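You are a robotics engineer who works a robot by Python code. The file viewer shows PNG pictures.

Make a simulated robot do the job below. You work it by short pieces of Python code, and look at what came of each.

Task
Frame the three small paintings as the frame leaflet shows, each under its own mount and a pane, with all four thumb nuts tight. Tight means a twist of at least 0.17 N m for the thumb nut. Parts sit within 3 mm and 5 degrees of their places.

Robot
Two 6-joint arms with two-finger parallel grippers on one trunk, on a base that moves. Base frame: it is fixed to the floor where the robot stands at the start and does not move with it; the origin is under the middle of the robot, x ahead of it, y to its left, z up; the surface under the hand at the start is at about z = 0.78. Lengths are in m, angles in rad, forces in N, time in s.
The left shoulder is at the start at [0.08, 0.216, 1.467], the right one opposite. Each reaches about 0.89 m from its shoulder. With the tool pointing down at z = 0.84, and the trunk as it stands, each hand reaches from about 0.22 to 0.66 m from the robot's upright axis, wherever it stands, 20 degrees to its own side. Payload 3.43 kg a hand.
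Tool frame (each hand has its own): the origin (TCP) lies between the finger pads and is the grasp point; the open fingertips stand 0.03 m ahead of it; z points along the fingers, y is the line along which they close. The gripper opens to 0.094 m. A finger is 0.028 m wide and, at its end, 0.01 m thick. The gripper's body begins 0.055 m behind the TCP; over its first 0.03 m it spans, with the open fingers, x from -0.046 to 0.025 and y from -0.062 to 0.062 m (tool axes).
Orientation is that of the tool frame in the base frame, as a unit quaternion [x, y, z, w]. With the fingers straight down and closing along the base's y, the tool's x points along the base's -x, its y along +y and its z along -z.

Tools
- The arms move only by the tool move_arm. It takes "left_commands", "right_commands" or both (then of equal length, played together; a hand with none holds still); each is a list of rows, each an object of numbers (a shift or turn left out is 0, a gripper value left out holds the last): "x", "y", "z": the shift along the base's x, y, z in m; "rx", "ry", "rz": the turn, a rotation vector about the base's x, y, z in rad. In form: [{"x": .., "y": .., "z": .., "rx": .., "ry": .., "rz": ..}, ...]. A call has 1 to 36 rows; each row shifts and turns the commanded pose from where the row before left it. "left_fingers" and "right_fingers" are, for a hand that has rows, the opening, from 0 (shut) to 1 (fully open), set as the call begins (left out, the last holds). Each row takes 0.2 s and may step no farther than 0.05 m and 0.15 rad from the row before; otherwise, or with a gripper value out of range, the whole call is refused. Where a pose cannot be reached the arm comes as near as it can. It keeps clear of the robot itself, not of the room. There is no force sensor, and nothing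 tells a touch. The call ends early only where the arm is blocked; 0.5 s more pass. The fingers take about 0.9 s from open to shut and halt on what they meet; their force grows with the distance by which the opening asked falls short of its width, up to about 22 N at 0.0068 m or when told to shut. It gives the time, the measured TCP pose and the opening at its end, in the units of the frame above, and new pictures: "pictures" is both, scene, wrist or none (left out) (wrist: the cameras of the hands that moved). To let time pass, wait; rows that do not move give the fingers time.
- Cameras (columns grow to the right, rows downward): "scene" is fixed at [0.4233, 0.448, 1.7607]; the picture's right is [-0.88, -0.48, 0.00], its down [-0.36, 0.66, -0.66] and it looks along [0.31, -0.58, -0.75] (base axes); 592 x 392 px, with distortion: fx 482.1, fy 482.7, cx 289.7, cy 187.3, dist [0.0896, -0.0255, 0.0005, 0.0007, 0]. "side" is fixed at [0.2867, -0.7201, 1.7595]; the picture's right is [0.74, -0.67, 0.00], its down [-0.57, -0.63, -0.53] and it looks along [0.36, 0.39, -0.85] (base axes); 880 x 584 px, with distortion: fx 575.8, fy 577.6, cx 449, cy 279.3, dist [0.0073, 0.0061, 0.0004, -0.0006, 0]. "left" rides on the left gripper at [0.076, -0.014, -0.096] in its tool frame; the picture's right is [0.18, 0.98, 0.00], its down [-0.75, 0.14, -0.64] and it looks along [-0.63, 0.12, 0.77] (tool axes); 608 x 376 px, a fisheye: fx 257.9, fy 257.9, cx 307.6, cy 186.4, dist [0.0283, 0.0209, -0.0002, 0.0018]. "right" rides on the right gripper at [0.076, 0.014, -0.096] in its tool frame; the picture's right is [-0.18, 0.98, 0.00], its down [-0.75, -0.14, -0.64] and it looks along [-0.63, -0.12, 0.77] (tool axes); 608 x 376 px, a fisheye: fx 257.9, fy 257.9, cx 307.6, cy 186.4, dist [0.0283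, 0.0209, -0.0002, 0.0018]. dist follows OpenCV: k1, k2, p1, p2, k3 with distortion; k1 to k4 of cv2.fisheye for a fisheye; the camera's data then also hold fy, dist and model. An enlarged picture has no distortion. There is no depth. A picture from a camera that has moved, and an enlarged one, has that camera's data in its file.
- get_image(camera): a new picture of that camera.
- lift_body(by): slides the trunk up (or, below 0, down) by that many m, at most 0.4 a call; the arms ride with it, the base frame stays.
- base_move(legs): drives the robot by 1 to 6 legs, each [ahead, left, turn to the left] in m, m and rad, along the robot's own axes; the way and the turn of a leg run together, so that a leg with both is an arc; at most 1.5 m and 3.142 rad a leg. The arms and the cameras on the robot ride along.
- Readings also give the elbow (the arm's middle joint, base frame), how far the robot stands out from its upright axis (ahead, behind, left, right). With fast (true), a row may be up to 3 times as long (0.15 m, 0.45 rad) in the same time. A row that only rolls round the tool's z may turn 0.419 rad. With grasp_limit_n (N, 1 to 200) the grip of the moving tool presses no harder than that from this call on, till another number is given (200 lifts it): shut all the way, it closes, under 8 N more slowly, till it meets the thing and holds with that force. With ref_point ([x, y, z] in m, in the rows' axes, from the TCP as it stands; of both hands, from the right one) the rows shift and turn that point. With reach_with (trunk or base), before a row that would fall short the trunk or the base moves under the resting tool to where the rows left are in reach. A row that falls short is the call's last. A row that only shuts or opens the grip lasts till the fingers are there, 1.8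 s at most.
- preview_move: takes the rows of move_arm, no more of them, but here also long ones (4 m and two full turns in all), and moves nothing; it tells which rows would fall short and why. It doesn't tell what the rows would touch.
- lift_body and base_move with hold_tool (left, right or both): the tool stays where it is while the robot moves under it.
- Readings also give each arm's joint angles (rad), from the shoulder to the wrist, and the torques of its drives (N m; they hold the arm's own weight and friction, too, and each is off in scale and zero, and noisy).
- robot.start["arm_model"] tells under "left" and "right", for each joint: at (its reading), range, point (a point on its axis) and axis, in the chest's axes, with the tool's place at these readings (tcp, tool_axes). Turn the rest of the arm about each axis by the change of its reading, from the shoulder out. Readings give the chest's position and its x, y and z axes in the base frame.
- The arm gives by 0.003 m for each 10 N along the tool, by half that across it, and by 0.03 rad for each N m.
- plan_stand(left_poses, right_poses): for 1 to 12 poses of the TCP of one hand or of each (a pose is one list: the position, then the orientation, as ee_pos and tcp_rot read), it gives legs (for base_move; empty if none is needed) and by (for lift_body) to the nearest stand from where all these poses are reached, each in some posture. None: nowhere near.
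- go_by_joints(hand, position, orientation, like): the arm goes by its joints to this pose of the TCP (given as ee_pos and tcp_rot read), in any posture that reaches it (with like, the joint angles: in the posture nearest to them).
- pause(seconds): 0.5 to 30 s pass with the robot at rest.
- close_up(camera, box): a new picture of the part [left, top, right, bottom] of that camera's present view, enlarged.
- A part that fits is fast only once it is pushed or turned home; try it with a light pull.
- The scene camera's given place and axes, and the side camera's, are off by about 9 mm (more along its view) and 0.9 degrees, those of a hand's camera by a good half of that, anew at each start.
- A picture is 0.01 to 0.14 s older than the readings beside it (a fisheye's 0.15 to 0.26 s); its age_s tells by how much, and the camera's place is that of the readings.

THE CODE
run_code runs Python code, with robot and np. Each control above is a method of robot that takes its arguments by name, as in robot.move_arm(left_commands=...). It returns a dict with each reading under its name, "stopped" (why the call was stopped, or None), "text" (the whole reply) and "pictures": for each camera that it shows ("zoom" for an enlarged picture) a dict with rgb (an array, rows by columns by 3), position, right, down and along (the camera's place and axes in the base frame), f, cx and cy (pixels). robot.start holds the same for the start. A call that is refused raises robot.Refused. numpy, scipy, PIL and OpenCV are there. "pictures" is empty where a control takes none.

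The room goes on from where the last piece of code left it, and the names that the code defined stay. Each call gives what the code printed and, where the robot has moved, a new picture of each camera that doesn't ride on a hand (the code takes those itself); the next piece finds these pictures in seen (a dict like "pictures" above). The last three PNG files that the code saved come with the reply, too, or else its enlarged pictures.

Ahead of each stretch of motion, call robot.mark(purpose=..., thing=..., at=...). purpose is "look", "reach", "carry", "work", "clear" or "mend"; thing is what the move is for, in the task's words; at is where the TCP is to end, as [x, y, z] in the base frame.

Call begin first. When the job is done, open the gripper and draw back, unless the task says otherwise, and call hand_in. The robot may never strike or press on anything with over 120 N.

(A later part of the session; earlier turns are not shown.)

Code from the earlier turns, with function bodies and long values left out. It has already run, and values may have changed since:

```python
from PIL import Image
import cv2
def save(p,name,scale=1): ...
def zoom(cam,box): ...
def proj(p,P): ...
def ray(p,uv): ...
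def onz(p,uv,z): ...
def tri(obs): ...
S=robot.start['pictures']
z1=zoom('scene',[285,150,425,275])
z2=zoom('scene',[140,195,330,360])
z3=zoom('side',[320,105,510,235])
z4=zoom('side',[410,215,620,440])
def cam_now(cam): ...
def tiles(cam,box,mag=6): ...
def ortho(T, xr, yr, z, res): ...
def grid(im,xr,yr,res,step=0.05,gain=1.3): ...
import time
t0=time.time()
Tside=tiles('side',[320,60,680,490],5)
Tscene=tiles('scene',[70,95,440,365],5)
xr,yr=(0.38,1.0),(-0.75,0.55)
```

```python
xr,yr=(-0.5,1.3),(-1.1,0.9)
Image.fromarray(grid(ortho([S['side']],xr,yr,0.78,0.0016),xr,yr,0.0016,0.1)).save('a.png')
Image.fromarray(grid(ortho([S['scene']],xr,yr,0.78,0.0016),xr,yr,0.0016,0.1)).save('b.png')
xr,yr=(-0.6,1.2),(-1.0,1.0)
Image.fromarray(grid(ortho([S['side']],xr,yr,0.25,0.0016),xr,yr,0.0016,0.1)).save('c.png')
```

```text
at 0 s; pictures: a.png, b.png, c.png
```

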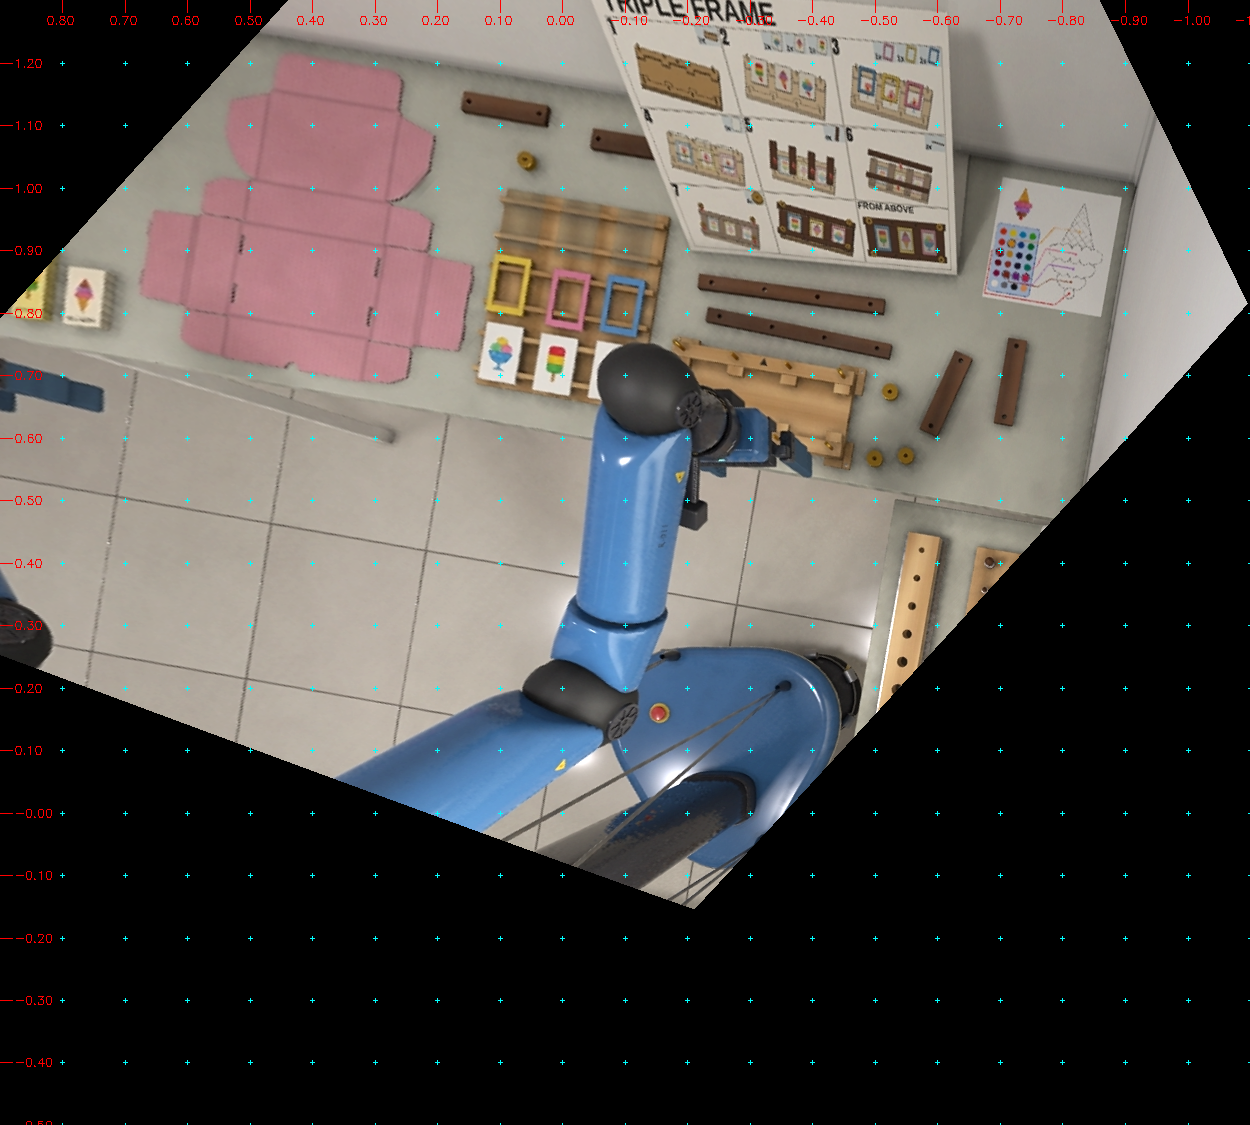

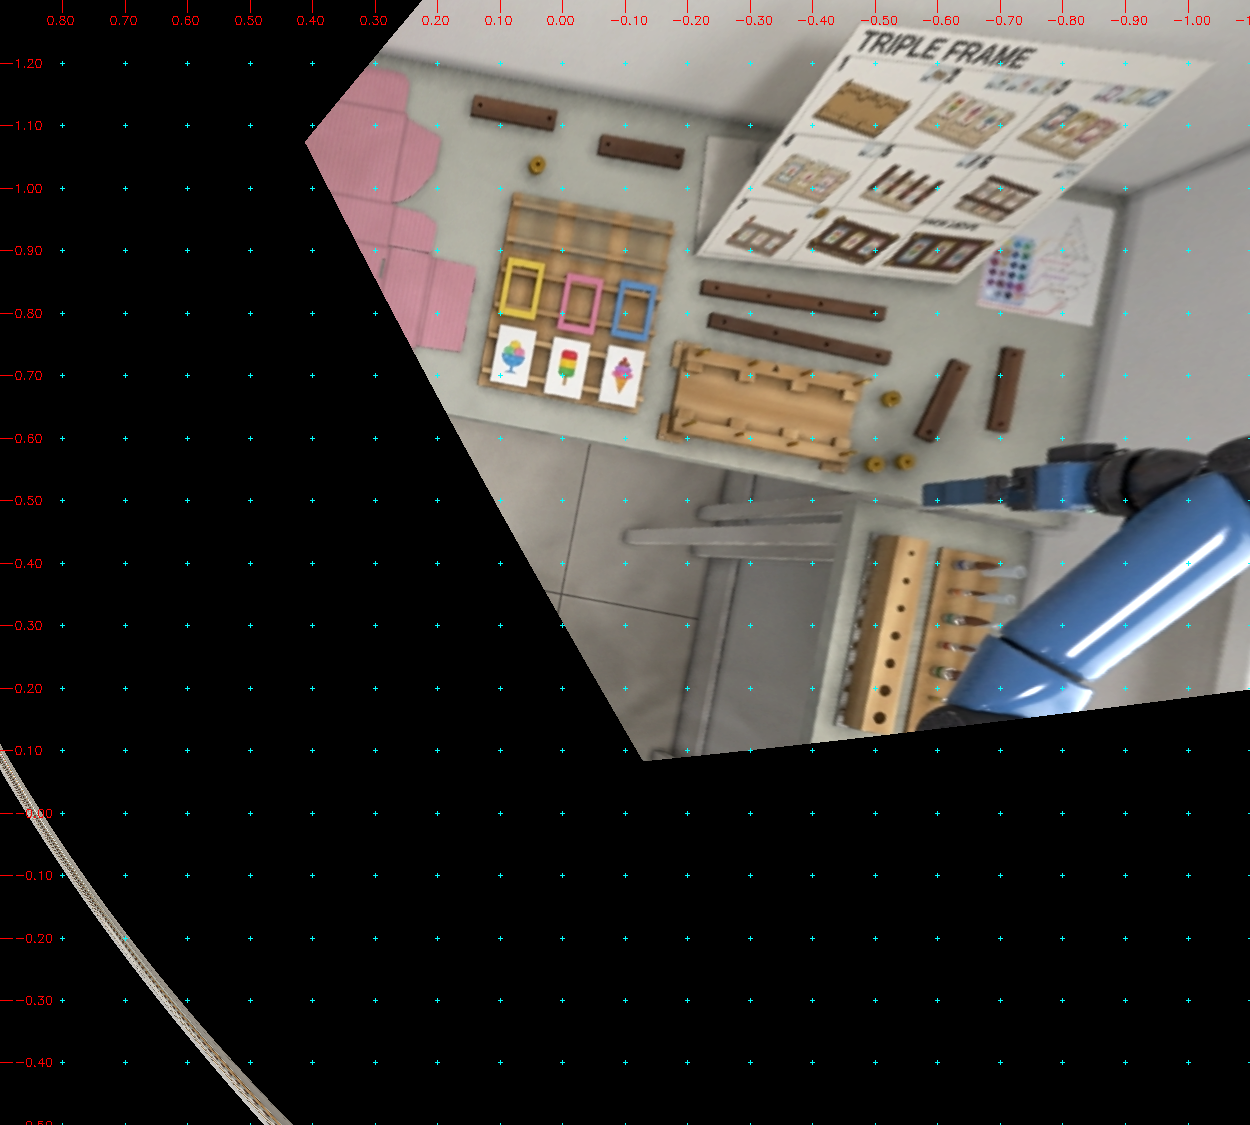

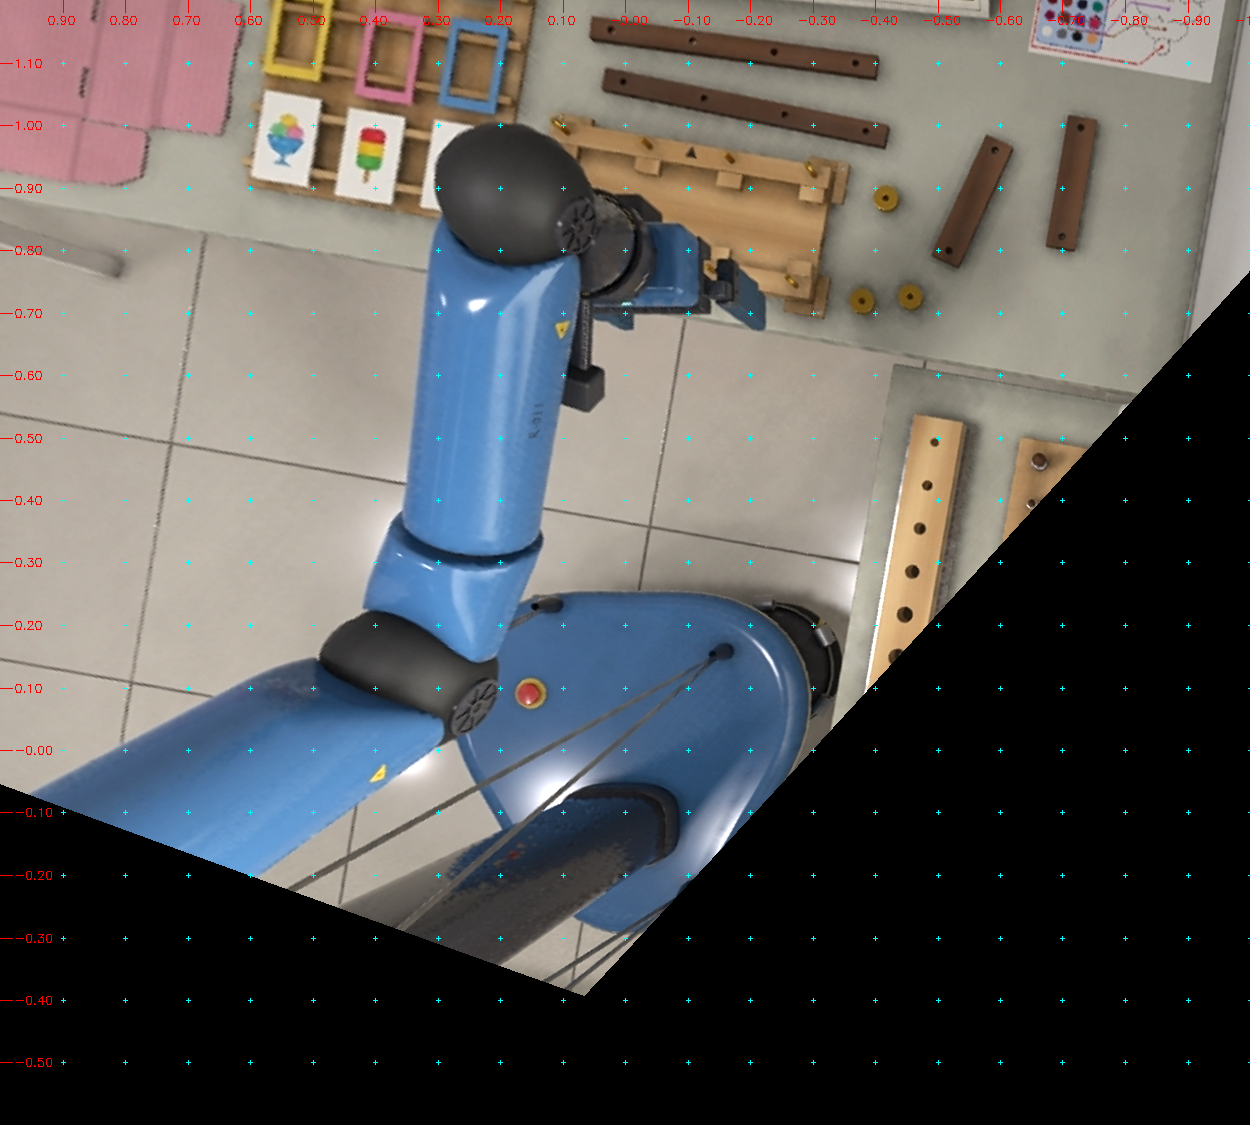

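```python
for k,v in robot.start.items():
    if k not in('pictures','arm_model','text'): print(k,repr(v))
z=zoom('right',[200,95,301,157]); print({k:v for k,v in z.items() if k!='rgb'},z['rgb'].shape); save(z,'a.png',1.5)
z=zoom('right',[380,100,481,162]); print({k:v for k,v in z.items() if k!='rgb'},z['rgb'].shape); save(z,'b.png',1.5)
z=zoom('side',[480,320,560,380]); print({k:v for k,v in z.items() if k!='rgb'},z['rgb'].shape); save(z,'c.png',1.5)
r=robot.get_image(camera='right'); print(r.keys()); print(r['text'])
```

```text
stopped None
t 0.0
left_ee_pos [0.5556, 0.4101, 1.0634]
left_tcp_rot [0.001, 1.0, 0.0, -0.001]
left_opening 0.094
left_joint angles [0.389, 0.513, 0.0, 1.491, 0.0, -2.004, -0.389]
left_joint torques [-0.39, 16.82, 0.48, 7.31, 0.02, -0.24, -0.02]
left_elbow [0.2753, 0.2955, 1.1672]
right_ee_pos [0.4884, -0.41, 1.0295]
right_tcp_rot [0.0, 1.0, 0.0, -0.001]
right_opening 0.0939
right_joint angles [0.445, 0.319, 0.0, 1.686, 0.0, -2.005, -0.445]
right_joint torques [1.0, 15.39, -1.1, 6.91, -0.14, -0.11, 0.06]
right_elbow [0.2131, -0.2788, 1.133]
trunk travel left (down, up) [-0.798, 0.042]
robot x, y, heading [0.003, 0.0011, 0.0]
stands out [0.607, 0.332, 0.473, 0.472]
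chest position [0.0013, -0.001, 1.4656]
chest axes [[1.0, 0.0, -0.0003], [0.0, 1.0, 0.0], [0.0003, 0.0, 1.0]]
{'position': array([ 0.4129, -0.3944,  1.1265]), 'right': array([ 1.831e-01,  9.831e-01, -3.000e-04]), 'down': array([ 0.7539, -0.1401,  0.6418]), 'along': array([ 0.6309, -0.1177, -0.7668]), 'f': 1403.7, 'cx': 644.2, 'cy': 657.7, 'age_s': 0.238} (608, 608, 3)
{'position': array([ 0.4129, -0.3944,  1.1265]), 'right': array([ 1.831e-01,  9.831e-01, -3.000e-04]), 'down': array([ 0.7539, -0.1401,  0.6418]), 'along': array([ 0.6309, -0.1177, -0.7668]), 'f': 1166.8, 'cx': -336.6, 'cy': 596.0, 'age_s': 0.238} (608, 608, 3)
{'position': array([ 0.2867, -0.7201,  1.7595]), 'right': array([ 0.7388, -0.6739,  0.    ]), 'down': array([-0.5719, -0.627 , -0.5289]), 'along': array([ 0.3565,  0.3908, -0.8487]), 'f': 5584.4, 'cx': -248.6, 'cy': -393.2, 'age_s': 0.055} (580, 880, 3)
dict_keys(['stopped', 'text', 'taken', 'pictures'])
taken
at 0 s; pictures: a.png, b.png, c.png
```

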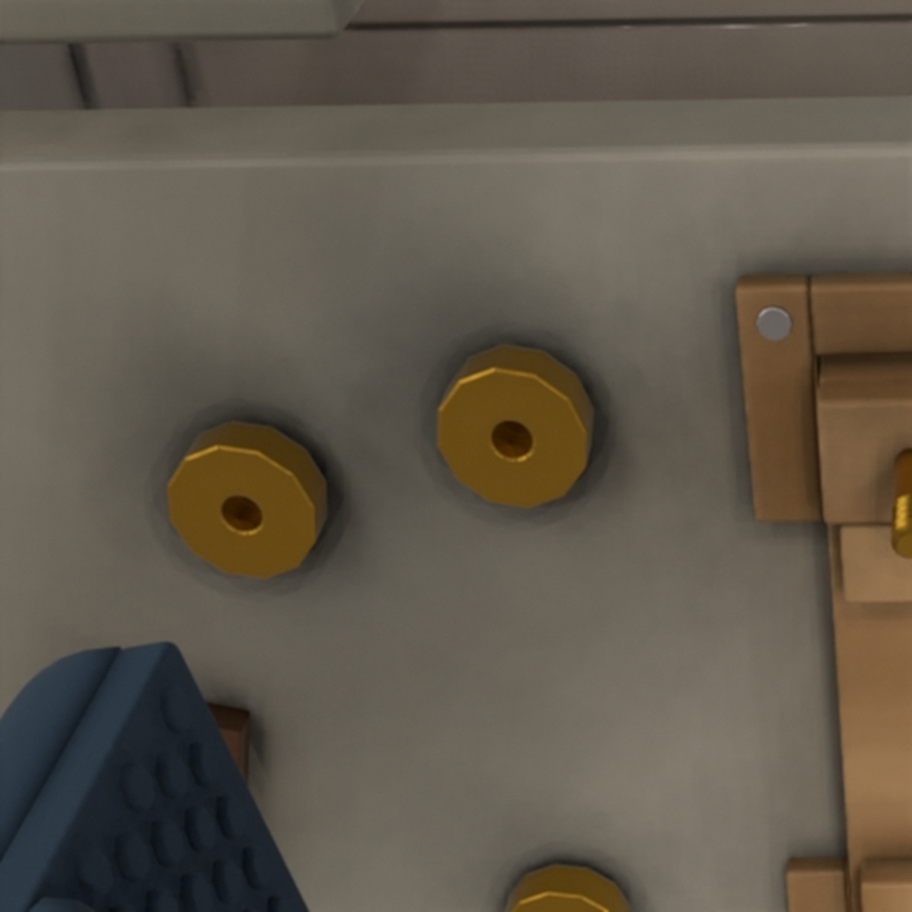

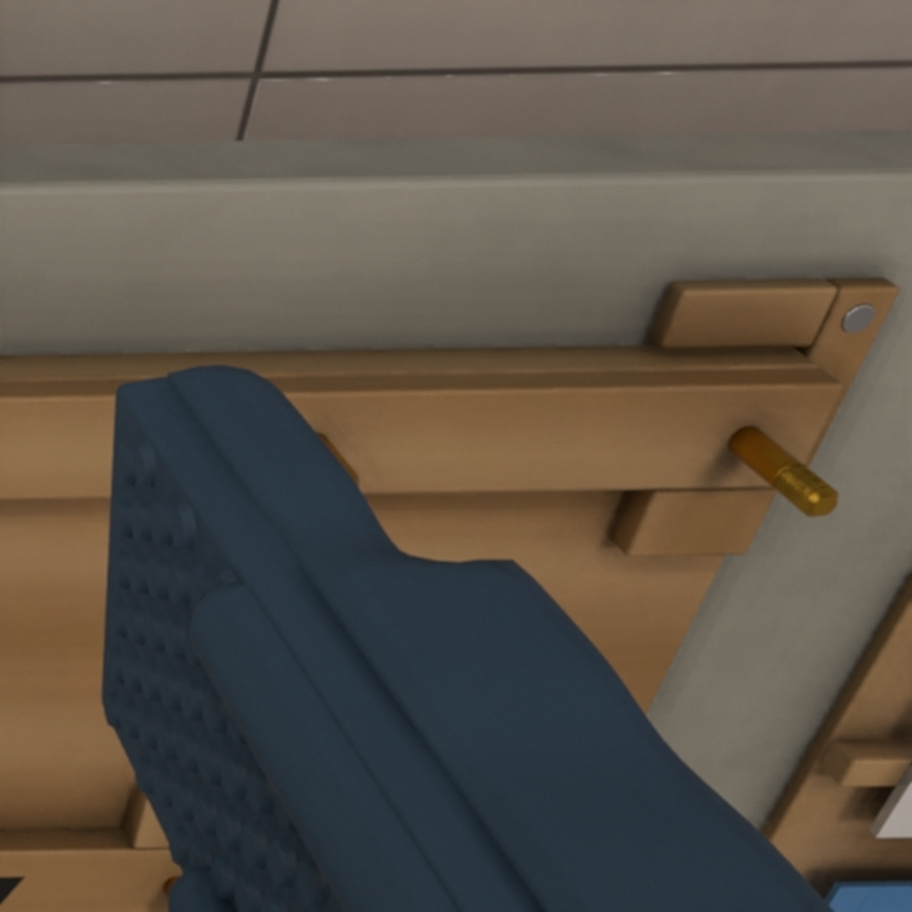

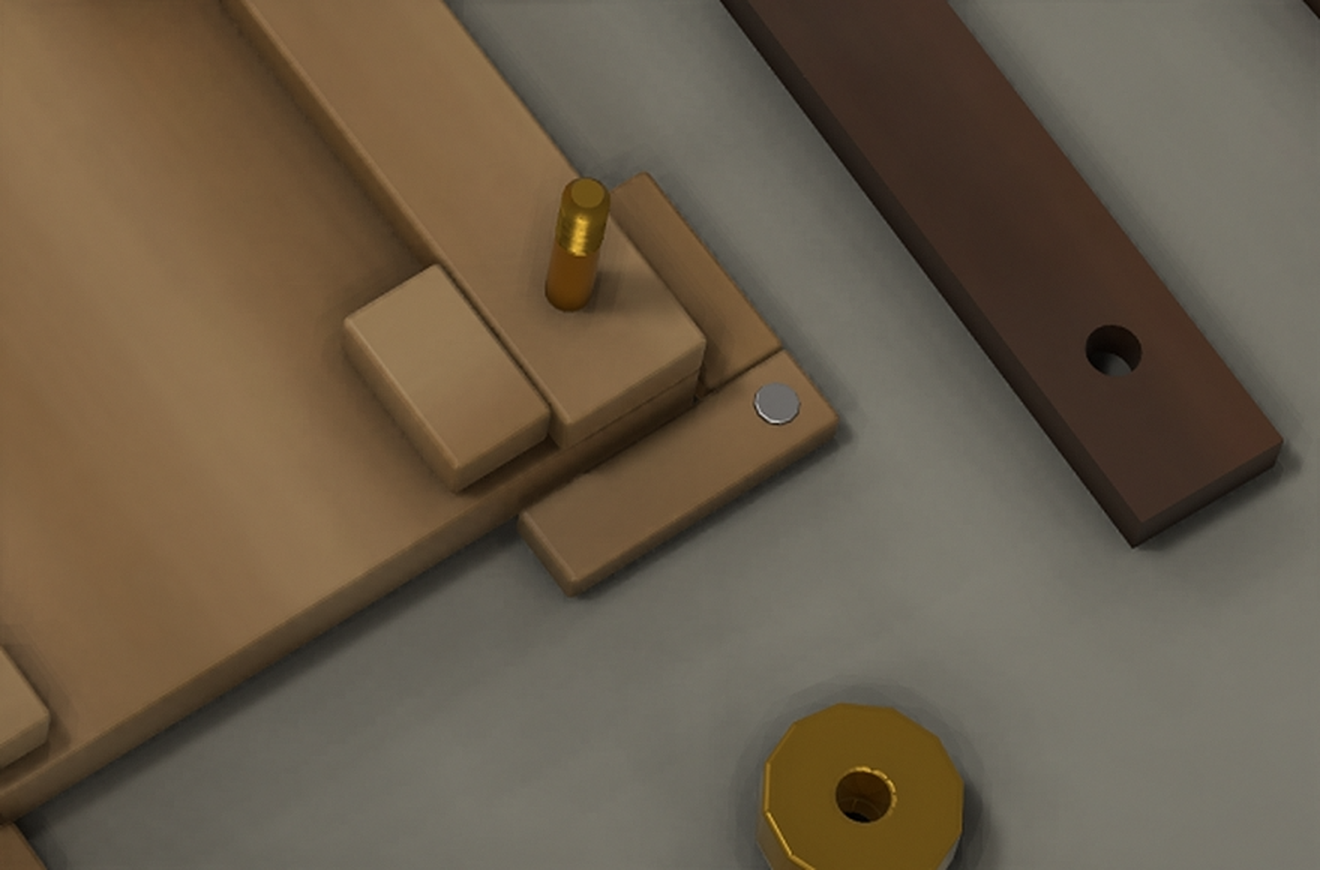

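```python
from scipy.spatial.transform import Rotation as Rot
from scipy.optimize import least_squares
from scipy.ndimage import map_coordinates, gaussian_filter
import pickle
np.set_printoptions(precision=4,suppress=True,linewidth=160)
SIZE={'side':(880,584),'scene':(592,392),'left':(608,376),'right':(608,376)}
CAL={c:np.zeros(6) for c in SIZE}   # rotation, shift in the camera's frame
SHOTS={}  # id -> dict(cam,pic,tiles,state)
SN={}     # per shot pose noise
def Rof(p):
    M=np.stack([p['right'],p['down'],p['along']],1); U,_,Vt=np.linalg.svd(M); return U@Vt
def pose_of(sid,cal=None,sn=None):
    s=SHOTS[sid]; R=s['R']; o=s['o']
    c=(CAL if cal is None else cal)[s['cam']]
    o2=o+R@c[3:]; R2=R@Rot.from_rotvec(c[:3]).as_matrix()
    n=(SN if sn is None else sn).get(sid)
    if n is not None:
        dR=Rot.from_rotvec(n[:3]).as_matrix(); t=s['tcp']
        o2=t+dR@(o2-t)+n[3:]; R2=dR@R2
    return R2,o2
def corr(sid,p):
    R,o=pose_of(sid); q=dict(p); q['position']=o; q['right'],q['down'],q['along']=R[:,0],R[:,1],R[:,2]; return q
STATE=dict(robot.start)
def shot(cam,name=None):
    p=cam_now(cam); sid=name or '%s%d'%(cam,len(SHOTS))
    SHOTS[sid]=dict(cam=cam,pic=p,R=Rof(p),o=np.array(p['position']),tiles=[],state={k:v for k,v in STATE.items() if k not in('pictures','arm_model')},
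                    tcp=np.array(STATE[cam+'_ee_pos']) if cam in('left','right') else None)
    return sid
def zoom_at(sid,P,mag=6):
    s=SHOTS[sid]; W,H=SIZE[s['cam']]
    uv=proj(corr(sid,s['pic']),P)
    if not(2<uv[0]<W-2 and 2<uv[1]<H-2): return None
    tw,th=W/mag,H/mag
    if s['cam'] in('left','right'): th=tw
    x=min(max(uv[0]-tw/2,0),W-tw); y=min(max(uv[1]-th/2,0),H-th)
    try: z=zoom(s['cam'],[x,y,x+tw,y+th])
    except robot.Refused as e:
        print('zoom refused',e); return None
    s['tiles'].append(z); return z
def cover(sid,Ps,mag=6,margin=25,live=True):
    s=SHOTS[sid]
    for P in np.reshape(Ps,(-1,3)):
        ok=False
        for t in s['tiles']:
            uv=proj(corr(sid,t),P); h,w=t['rgb'].shape[:2]
            if margin<uv[0]<w-margin and margin<uv[1]<h-margin: ok=True;break
        if not ok and live: zoom_at(sid,P,mag)
def sample(sid,P):
    s=SHOTS[sid]; out=np.zeros(P.shape[:-1]+(3,),np.float32); wt=np.zeros(P.shape[:-1])
    for i,t in enumerate(s['tiles']+[s['pic']]):
        q=corr(sid,t); 
        h,w=t['rgb'].shape[:2]
        if i<len(s['tiles']):
            cs=proj(q,P[::max(1,P.shape[0]//8),::max(1,P.shape[1]//8)]).reshape(-1,2)
            ext=(cs.max(0)-cs.min(0))*0.15+5
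            if cs[:,0].max()+ext[0]<0 or cs[:,0].min()-ext[0]>w or cs[:,1].max()+ext[1]<0 or cs[:,1].min()-ext[1]>h: continue
        uv=proj(q,P).astype(np.float32)
        m=np.clip(np.minimum(np.minimum(uv[...,0],w-1-uv[...,0]),np.minimum(uv[...,1],h-1-uv[...,1]))-2,0,30)
        m=m*(1e-5 if i==len(s['tiles']) else (t['f']/1000)**4)
        if m.max()<=0: continue
        im=cv2.remap(np.asarray(t['rgb']).astype(np.float32),uv[...,0],uv[...,1],cv2.INTER_CUBIC)
        out+=im*m[...,None]; wt+=m
    return np.clip(out/np.maximum(wt,1e-12)[...,None],0,255)
TH=-0.187
def axes(th): return np.array([np.cos(th),np.sin(th),0.]),np.array([-np.sin(th),np.cos(th),0.])
def patch(sid,C,hu,hv=None,res=0.0001,th=None):
    hv=hv or hu; U,V=axes(TH if th is None else th)
    a=np.arange(hu,-hu-1e-9,-res); b=np.arange(hv,-hv-1e-9,-res)
    P=np.asarray(C)+a[:,None,None]*U+b[None,:,None]*V
    return sample(sid,P),P
def camray(sid,P):
    R,o=pose_of(sid); d=R.T@(np.asarray(P)-o); return d/np.linalg.norm(d)
def fit_circle(im,res,r0,search=0.006,dr=0.0007,c0=None):
    g=np.stack([gaussian_filter(np.log(im[...,k]+12),1.5) for k in range(3)],-1)
    gy,gx=np.gradient(g,axis=(0,1))
    H,W=g.shape[:2]; r=r0/res; ang=np.linspace(0,2*np.pi,48,endpoint=False)
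    if c0 is None:
        sc=np.zeros((H,W))
        for a in ang:
            rad=np.sqrt(np.sqrt(((gx*np.cos(a)+gy*np.sin(a))**2).sum(-1)))
            rad=cv2.GaussianBlur(rad,(0,0),2)
            M=np.float32([[1,0,-r*np.cos(a)],[0,1,-r*np.sin(a)]]); sc+=cv2.warpAffine(rad,M,(W,H))
        yy,xx=np.mgrid[:H,:W]; sc[np.hypot(yy-H/2,xx-W/2)>search/res]=0
        cy,cx=np.unravel_index(sc.argmax(),sc.shape)
    else: cx,cy=c0
    for it in range(2):
        rr=np.arange(r-dr/res,r+dr/res,0.25); pts=[]
        for a in ang:
            co=[cy+rr*np.sin(a),cx+rr*np.cos(a)]
            m=sum((map_coordinates(gx[...,k],co,order=1)*np.cos(a)+map_coordinates(gy[...,k],co,order=1)*np.sin(a))**2 for k in range(3))
            i=m.argmax(); pts.append([co[1][i],co[0][i]])
        pts=np.array(pts)
        s=least_squares(lambda x:np.hypot(pts[:,0]-x[0],pts[:,1]-x[1])-x[2],[cx,cy,r],loss='cauchy',f_scale=0.8)
        cx,cy,r=s.x
    return cx,cy,r,np.median(np.abs(s.fun))*res
def P_at(P,cx,cy): return np.array([map_coordinates(P[...,k],[[cy],[cx]],order=1,mode='nearest')[0] for k in range(3)])
def montage(ims,name,ncol=8,size=None,labels=None,gain=1.5):
    L=[]
    for i,im in enumerate(ims):
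        im=np.clip(np.asarray(im,float)*gain,0,255).astype(np.uint8)
        if size: im=cv2.resize(im,size,interpolation=cv2.INTER_AREA)
        im=im.copy()
        if labels: cv2.putText(im,labels[i],(2,12),0,0.42,(0,255,255),1)
        L.append(im)
    h=max(i.shape[0] for i in L);w=max(i.shape[1] for i in L); ncol=min(ncol,len(L))
    M=np.zeros((h*int(np.ceil(len(L)/ncol)),w*ncol,3),np.uint8)
    for i,im in enumerate(L): M[(i//ncol)*h:(i//ncol)*h+im.shape[0],(i%ncol)*w:(i%ncol)*w+im.shape[1]]=im
    Image.fromarray(M).save(name)
OBS={}  # (sid,name)->ray in camera frame
def meas_circle(sid,name,C,r0,search=0.006,live=True,store=True,dr=0.0007):
    C=np.asarray(C,float); U,V=axes(TH); h=search+r0+0.002
    cover(sid,[C,C+h*U,C-h*U,C+h*V,C-h*V],live=live,margin=5)
    im,P=patch(sid,C,h)
    cx,cy,r,e=fit_circle(im,1e-4,r0,search,dr)
    X=P_at(P,cx,cy)
    if store: OBS[(sid,name)]=camray(sid,X)
    v=im.copy(); 
    for a in np.linspace(0,2*np.pi,16,endpoint=False): cv2.circle(v,(int(round(cx+r*np.cos(a))),int(round(cy+r*np.sin(a)))),1,(0,255,0),-1)
    return X,r*1e-4,e,v
for c in SIZE: shot(c,c+'0')
SHOTS['side0']['tiles']+=Tside; SHOTS['scene0']['tiles']+=Tscene
def pxy(c,r,res=0.0008,x1=1.0,y1=0.55): return np.array([x1-r*res,y1-c*res,0.78])
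def lift(sid,P,z):
    o=SHOTS[sid]['o']; return o+(P-o)*(z-o[2])/(P[2]-o[2])
gs={'LB0':(986,188),'LB1':(1092,203),'LB2':(1198,218),'LB3':(1304,232),'LA0':(1002,257),'LA1':(1107,278),'LA2':(1212,299),'LA3':(1317,321),
    'S1f':(1484,345),'S1n':(1425,476),'S2f':(1596,316),'S2n':(1571,457),'N1':(1342,407),'N2':(1311,541),'N3':(1374,535),'C_fl':(917,304),'C_fr':(1286,367),'C_nr':(1255,554)}
gc={'LB0':(994,202),'LB1':(1098,218),'LB2':(1202,233),'LB3':(1306,249),'LA0':(1009,269),'LA1':(1112,292),'LA2':(1214,314),'LA3':(1316,337),
    'S1f':(1480,363),'S1n':(1419,490),'S2f':(1589,336),'S2n':(1562,474),'N1':(1347,423),'N2':(1314,553),'N3':(1375,549),'C_fl':(920,314),'C_fr':(1283,381),'C_nr':(1248,566),'C_nl':(885,497)}
G={'side0':{k:pxy(*v) for k,v in gs.items()},'scene0':{k:pxy(*v) for k,v in gc.items()}}
for k,v in {'S3l':(468,101),'S3r':(541,111),'S4l':(598,140),'N4':(526,159)}.items(): G['side0'][k]=pxy(*v,0.0016,1.3,0.9)
for k,v in {'S3l':(480,107),'S3r':(549,118),'S4l':(608,145),'S4r':(676,157),'N4':(538,164)}.items(): G['scene0'][k]=pxy(*v,0.0016,1.3,0.9)
def rad_of(k): return 0.0035 if k[0] in 'LS' else 0.003 if k[0]=='C' else 0.0033
ims=[];lab=[]
for sid in G:
    for k,C in G[sid].items():
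        X,r,e,v=meas_circle(sid,k,C,rad_of(k),0.004); ims.append(v); lab.append('%s %s %.2f'%(sid[:2],k,r*1e3))
montage(ims,'a.png',10,(150,150),lab)
```

```text
at 0 s; pictures: a.png
```

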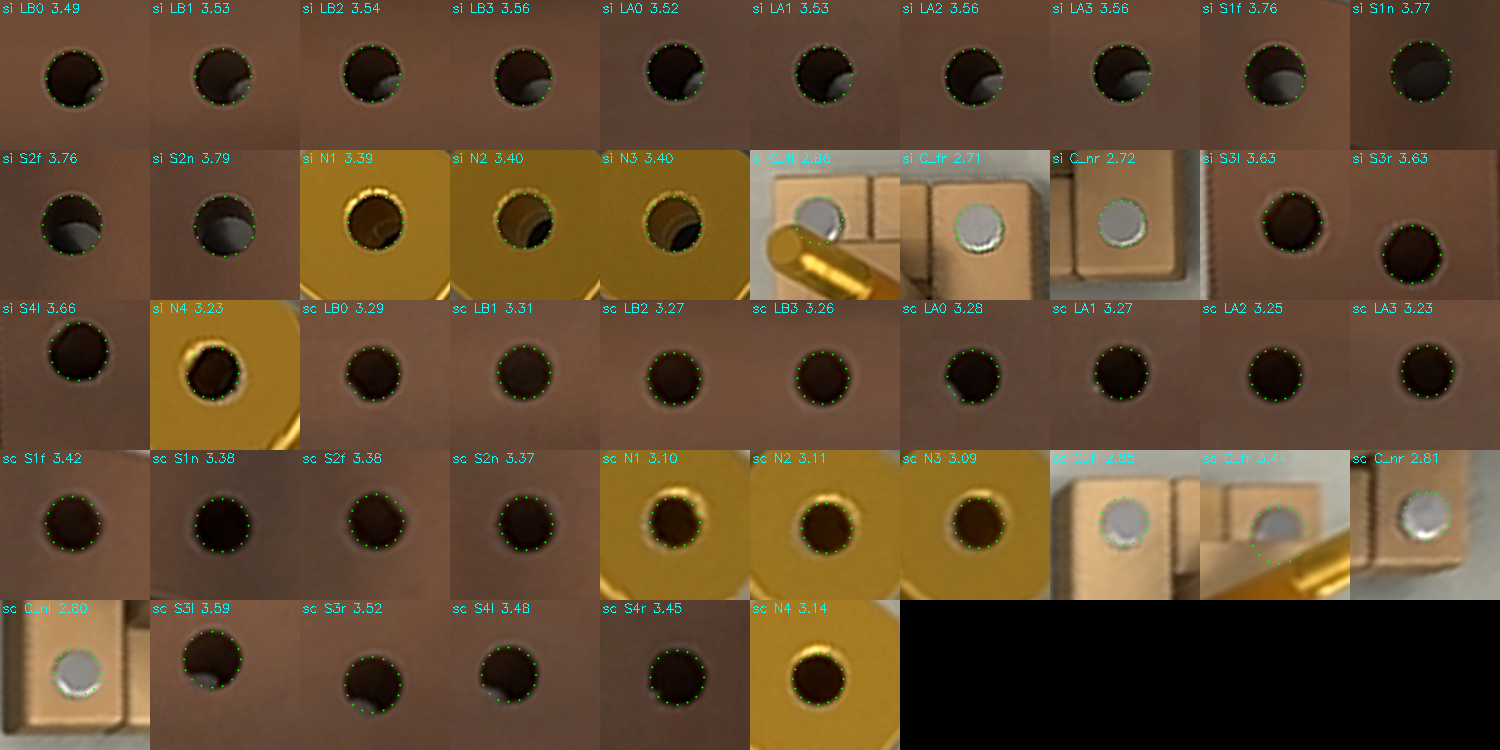

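```python
del OBS[('side0','C_fl')], OBS[('scene0','C_fr')]
def triang(name,sids=None):
    A=np.zeros((3,3));b=np.zeros(3);n=0
    for (sid,k),d in OBS.items():
        if k!=name or (sids and sid not in sids): continue
        R,o=pose_of(sid); w=R@d; M=np.eye(3)-np.outer(w,w); A+=M;b+=M@o;n+=1
    return np.linalg.solve(A,b) if n>1 else None
def hit(sid,name,z):
    R,o=pose_of(sid); w=R@OBS[(sid,name)]; return o+w*(z-o[2])/w[2]
names=sorted({k for _,k in OBS})
for k in names: print(k,triang(k))
gx,gy=np.meshgrid(np.arange(0.55,0.9,0.05),np.arange(-0.72,0.13,0.05))
cover('right0',np.stack([gx,gy,np.full_like(gx,0.79)],-1),mag=5)
gx,gy=np.meshgrid(np.arange(0.58,1.1,0.05),np.arange(-0.3,0.2,0.05))
cover('left0',np.stack([gx,gy,np.full_like(gx,0.79)],-1),mag=5)
print(len(SHOTS['right0']['tiles']),len(SHOTS['left0']['tiles']))
def orthoW(sid,xr,yr,z,res):
    xs=np.arange(xr[1],xr[0],-res); ys=np.arange(yr[1],yr[0],-res)
    Y,X=np.meshgrid(ys,xs); return sample(sid,np.stack([X,Y,np.full_like(X,z)],-1))
xr,yr=(0.5,1.15),(-0.8,0.3)
Image.fromarray(grid(orthoW('right0',xr,yr,0.788,0.0008),xr,yr,0.0008)).save('a.png')
Image.fromarray(grid(orthoW('left0',xr,yr,0.788,0.0008),xr,yr,0.0008,gain=1.1)).save('b.png')
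```

```text
C_fl None
C_fr None
C_nl None
C_nr [ 0.5531 -0.4527  0.7774]
LA0 [ 0.7871 -0.2547  0.7855]
LA1 [ 0.77   -0.3376  0.7846]
LA2 [ 0.753  -0.4206  0.7836]
LA3 [ 0.736  -0.5037  0.7825]
LB0 [ 0.8404 -0.2423  0.7866]
LB1 [ 0.8286 -0.326   0.7858]
LB2 [ 0.8169 -0.4098  0.785 ]
LB3 [ 0.8052 -0.4938  0.784 ]
N1 [ 0.6663 -0.5246  0.7858]
N2 [ 0.5615 -0.4994  0.7838]
N3 [ 0.5657 -0.5492  0.7832]
N4 [1.0302 0.046  0.7963]
S1f [ 0.7164 -0.6367  0.7806]
S1n [ 0.6141 -0.589   0.7785]
S2f [ 0.739  -0.7255  0.7804]
S2n [ 0.6281 -0.7059  0.7777]
S3l [1.1244 0.1367 0.7927]
S3r [1.105  0.0263 0.7921]
S4l [ 1.0653 -0.0664  0.7911]
S4r None
14 3
at 0 s; pictures: a.png, b.png
```

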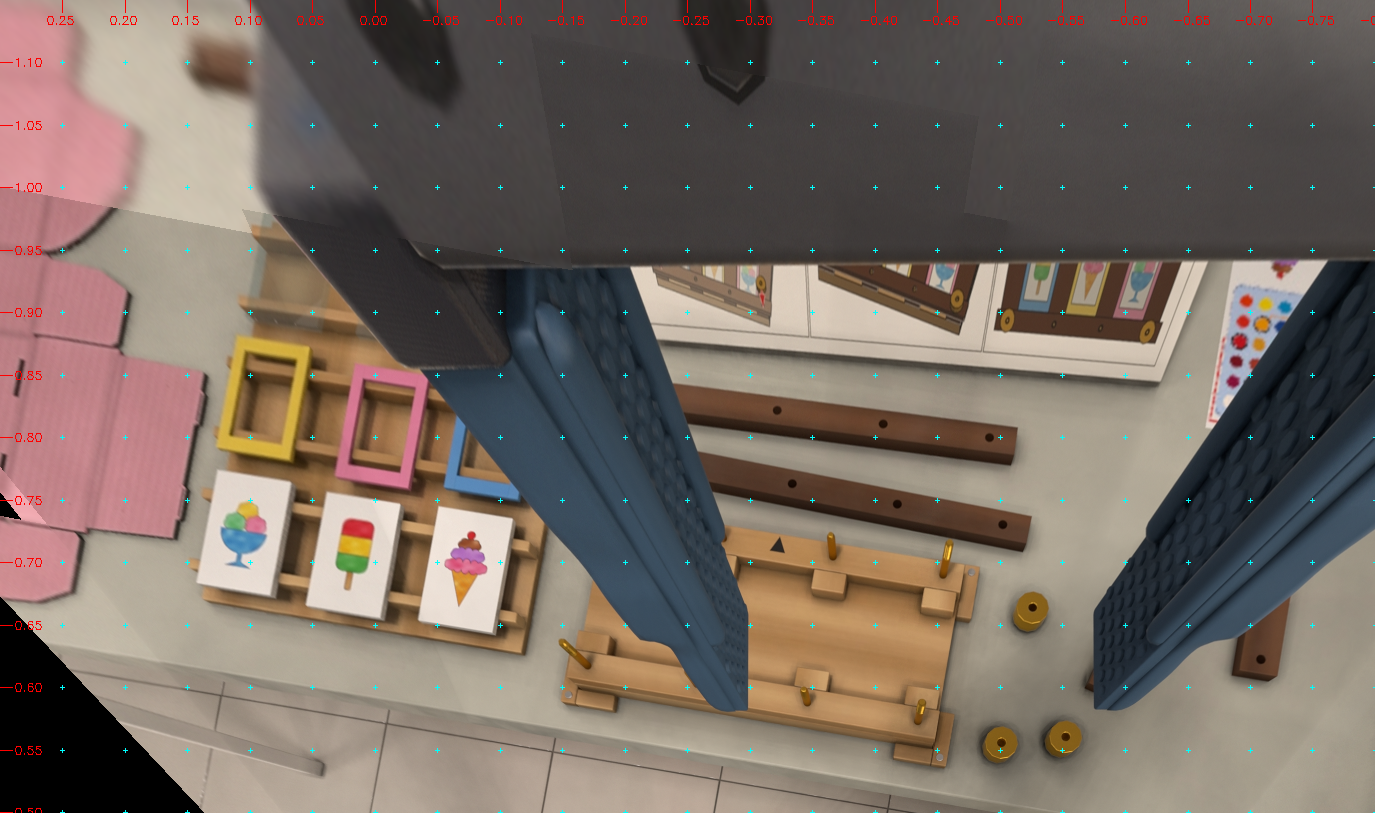

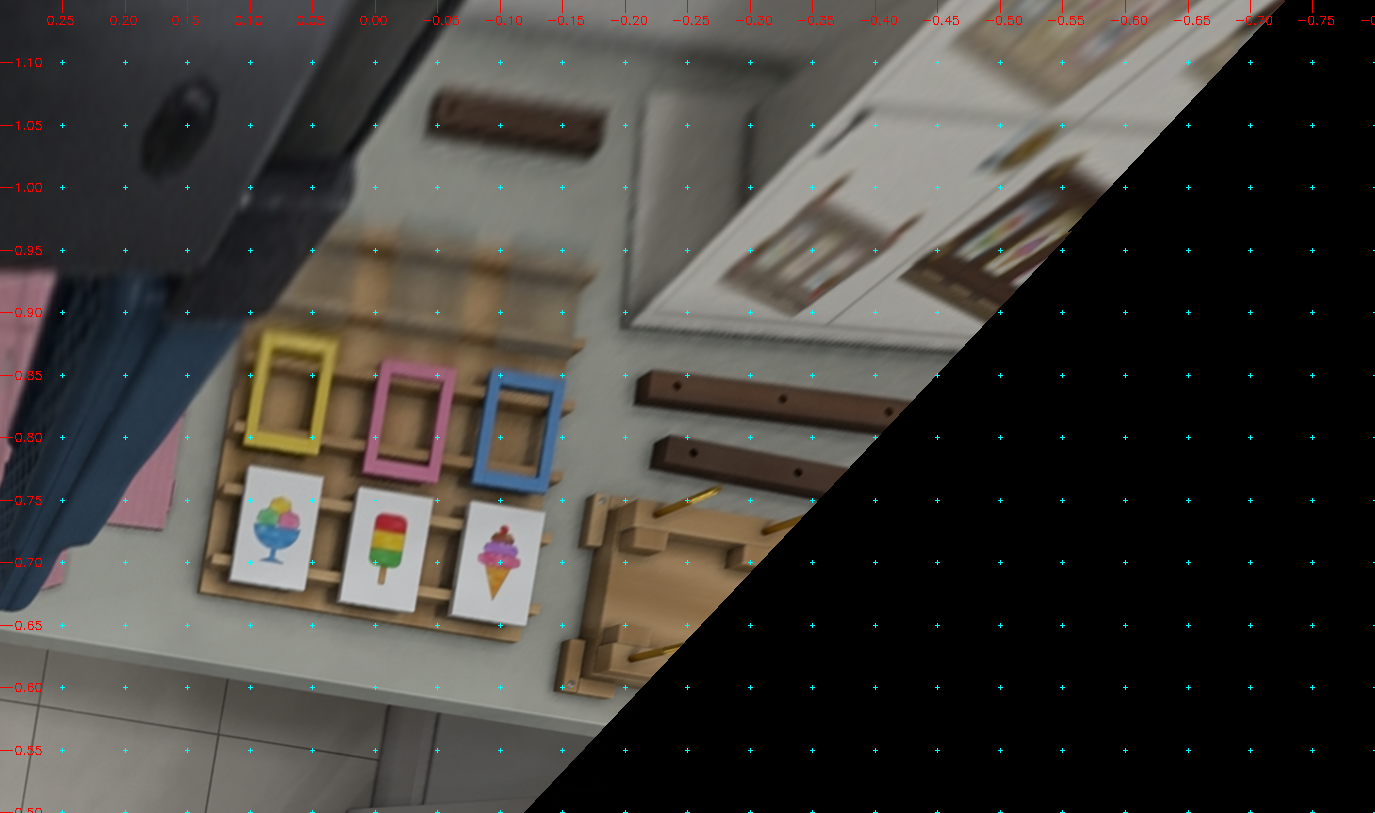

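```python
def pw(c,r,z=0.788): return np.array([1.15-r*0.0008,0.3-c*0.0008,z])
gr={'LB1':(777,410),'LB2':(883,423),'LB3':(989,437),'LA1':(792,483),'LA2':(897,504),'LA3':(1002,524),'N1':(1032,607),'N2':(1001,742),'N3':(1065,736),'S2n':(1260,659),'C_fr':(971,572),'C_nr':(940,757),'C_nl':(570,697)}
ims=[];lab=[]
for k,v in gr.items():
    X,r,e,v=meas_circle('right0',k,pw(*v),rad_of(k),0.003); ims.append(v); lab.append('r %s %.2f'%(k,r*1e3))
def blob(sid,name,C,fn,hu=0.035,hv=0.024,live=True,store=True):
    U,V=axes(TH); C=np.asarray(C,float)
    cover(sid,[C+a*hu*U+b*hv*V for a in(-.8,0,.8) for b in(-.8,.8)],live=live,margin=5)
    im,P=patch(sid,C,hu,hv,res=0.0002)
    m=fn(im).astype(np.uint8)
    m=cv2.morphologyEx(m,cv2.MORPH_CLOSE,np.ones((5,5),np.uint8))
    n,l,st,ce=cv2.connectedComponentsWithStats(m); i=1+st[1:,4].argmax()
    X=P_at(P,*ce[i]); 
    if store: OBS[(sid,name)]=camray(sid,X)
    v=im.copy(); cs,_=cv2.findContours((l==i).astype(np.uint8),0,1); cv2.drawContours(v,cs,-1,(0,255,0),1)
    return X,v
def satm(im):
    w=np.median(im[5:25,60:-60].reshape(-1,3),0); w=np.percentile(im.reshape(-1,3),80,axis=0)
    return (im/w).min(-1)<0.68
def darkm(im):
    g=im.sum(-1); return g<(np.median(g)+g.min())/2
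gp={'side0':{'Psun':pxy(566,330),'Plol':pxy(675,353)},'scene0':{'Psun':pxy(588,338),'Plol':pxy(696,361),'Pcon':pxy(805,378)},
    'right0':{'Psun':pw(244,535),'Plol':pw(354,555),'Pcon':pw(467,570)},'left0':{'Psun':pw(277,528),'Plol':pw(387,549),'Pcon':pw(498,563)}}
for sid in gp:
    for k,C in gp[sid].items():
        X,v=blob(sid,k,C,satm); ims.append(v); lab.append(sid[:2]+k)
for sid,C in {'side0':pxy(1089,350),'scene0':pxy(1112,364),'right0':pw(778,546)}.items():
    X,v=blob(sid,'Tri',C,darkm,0.009,0.009); ims.append(v); lab.append(sid[:2]+'Tri')
montage(ims,'a.png',10,(150,150),lab)
GROUPS={'L':lambda k:k[0]=='L','S':lambda k:k[0]=='S','N':lambda k:k[0]=='N','C':lambda k:k[:2]=='C_','P':lambda k:k in('Psun','Plol','Pcon')}
PTS={}
EXTRA=[]
SIG={}
def BA(verbose=True):
    names=sorted({k for _,k in OBS}); cams=list(CAL)
    names=[k for k in names if sum(1 for _,n in OBS if n==k)>1]
    hs=sorted({s for s,_ in OBS if SHOTS[s]['cam'] in('left','right')})
    x0=np.concatenate([np.concatenate([CAL[c] for c in cams]),np.concatenate([SN.get(s,np.zeros(6)) for s in hs]),np.concatenate([triang(k) for k in names])])
    keys=[k for k in OBS if k[1] in names]
    def unpack(x):
        cal={c:x[6*i:6*i+6] for i,c in enumerate(cams)}; sn={s:x[24+6*i:30+6*i] for i,s in enumerate(hs)}
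        pts=dict(zip(names,x[24+6*len(hs):].reshape(-1,3))); return cal,sn,pts
    def f(x,det=False):
        cal,sn,pts=unpack(x); r=[]; po={s:pose_of(s,cal,sn) for s in {k[0] for k in keys}}; D={}
        for key in keys:
            R,o=po[key[0]]; d=R.T@(pts[key[1]]-o); e=d-OBS[key]*(d@OBS[key]); D[key]=np.linalg.norm(e)
            r.append(e/SIG.get(key,0.0003 if key[0]=='left0' else 0.00012))
        if det: return D
        for c in cams:
            k=1 if c in('side','scene') else 0.55
            r.append(cal[c][:3]/(0.01*k)); r.append(cal[c][3:]/(0.006*k))
        for s in hs: r.append(sn[s][:3]/0.001); r.append(sn[s][3:]/0.0003)
        for g,fn in GROUPS.items():
            zs=np.array([pts[k][2] for k in names if fn(k)])
            if len(zs)>1: r.append((zs-zs.mean())/0.0001)
        for ex in EXTRA: r.append(np.ravel(ex(cal,sn,pts)))
        return np.concatenate(r)
    s=least_squares(f,x0,loss='soft_l1',f_scale=2.0,x_scale=0.001)
    cal,sn,pts=unpack(s.x); CAL.update({k:v.copy() for k,v in cal.items()}); SN.update({k:v.copy() for k,v in sn.items()}); PTS.update(pts)
    D=f(s.x,True); cov=np.linalg.pinv(s.jac.T@s.jac); sd=np.sqrt(np.diag(cov)); csd,_,psd=unpack(sd)
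    print('cost',s.cost,'rms mm',1e3*np.sqrt(np.mean(np.square(list(D.values())))))
    print('worst',[(k,round(v*1e3,2)) for k,v in sorted(D.items(),key=lambda t:-t[1])[:6]])
    for c in cams: print(c,CAL[c],csd[c])
    if verbose:
        for k in names: print(k,pts[k],psd[k])
BA()
save(zoom('right',[150,120,260,230]),'b.png',1.5); save(zoom('side',[400,315,470,385]),'c.png',1.5)
```

```text
cost 11.882819411998227 rms mm 0.04892719643408962
worst [(('left0', 'Psun'), np.float64(0.21)), (('left0', 'Plol'), np.float64(0.13)), (('scene0', 'N1'), np.float64(0.11)), (('right0', 'C_nr'), np.float64(0.1)), (('side0', 'C_nr'), np.float64(0.09)), (('left0', 'Pcon'), np.float64(0.08))]
side [-0.0024 -0.0096  0.0027 -0.0006 -0.0025  0.0052] [0.0007 0.0021 0.003  0.0034 0.0028 0.004 ]
scene [ 0.0003  0.0003 -0.0167  0.0025 -0.0022 -0.0063] [0.0009 0.0024 0.0027 0.0034 0.0026 0.0038]
left [-0.0011 -0.0071  0.0071 -0.0003  0.0009 -0.0032] [0.0049 0.0052 0.0033 0.0028 0.0026 0.0033]
right [-0.0086  0.006   0.0046 -0.0006 -0.0014  0.0044] [0.0015 0.0025 0.0028 0.0026 0.0025 0.0031]
C_fr [ 0.6918 -0.4741  0.7931] [0.0031 0.003  0.0037]
C_nl [ 0.5963 -0.1574  0.7931] [0.0027 0.0023 0.0037]
C_nr [ 0.5461 -0.449   0.7931] [0.0028 0.0028 0.0037]
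LA0 [ 0.7776 -0.2513  0.7946] [0.0031 0.0026 0.0037]
LA1 [ 0.761  -0.3335  0.7946] [0.0031 0.0028 0.0037]
LA2 [ 0.7444 -0.4158  0.7946] [0.0031 0.0029 0.0037]
LA3 [ 0.7278 -0.4981  0.7946] [0.0032 0.0031 0.0037]
LB0 [ 0.8307 -0.2384  0.7946] [0.0032 0.0027 0.0037]
LB1 [ 0.8193 -0.3216  0.7946] [0.0032 0.0028 0.0037]
LB2 [ 0.808  -0.4047  0.7946] [0.0033 0.003  0.0037]
LB3 [ 0.7966 -0.4879  0.7946] [0.0033 0.0032 0.0037]
N1 [ 0.6587 -0.5192  0.7996] [0.003  0.0031 0.0037]
N2 [ 0.5548 -0.495   0.7996] [0.0029 0.0029 0.0037]
N3 [ 0.5591 -0.544   0.7996] [0.0029 0.0031 0.0037]
N4 [1.0188 0.0502 0.7996] [0.0039 0.003  0.0037]
Pcon [ 0.69   -0.0861  0.8037] [0.0029 0.0024 0.0036]
Plol [0.7036 0.0001 0.8036] [0.003  0.0024 0.0036]
Psun [0.7168 0.0857 0.8036] [0.0031 0.0025 0.0036]
S1f [ 0.7089 -0.6293  0.7944] [0.0033 0.0035 0.0037]
S1n [ 0.6072 -0.5828  0.7943] [0.0031 0.0032 0.0037]
S2f [ 0.7318 -0.7166  0.7944] [0.0035 0.0038 0.0037]
S2n [ 0.6215 -0.6976  0.7943] [0.0033 0.0036 0.0037]
S3l [1.1126 0.1416 0.7943] [0.0044 0.0033 0.0037]
S3r [1.0937 0.0314 0.7943] [0.0042 0.0032 0.0037]
S4l [ 1.0545 -0.0613  0.7944] [0.004  0.0031 0.0037]
Tri [ 0.6997 -0.3254  0.8072] [0.0029 0.0026 0.0036]
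at 0 s; pictures: a.png, b.png, c.png
```

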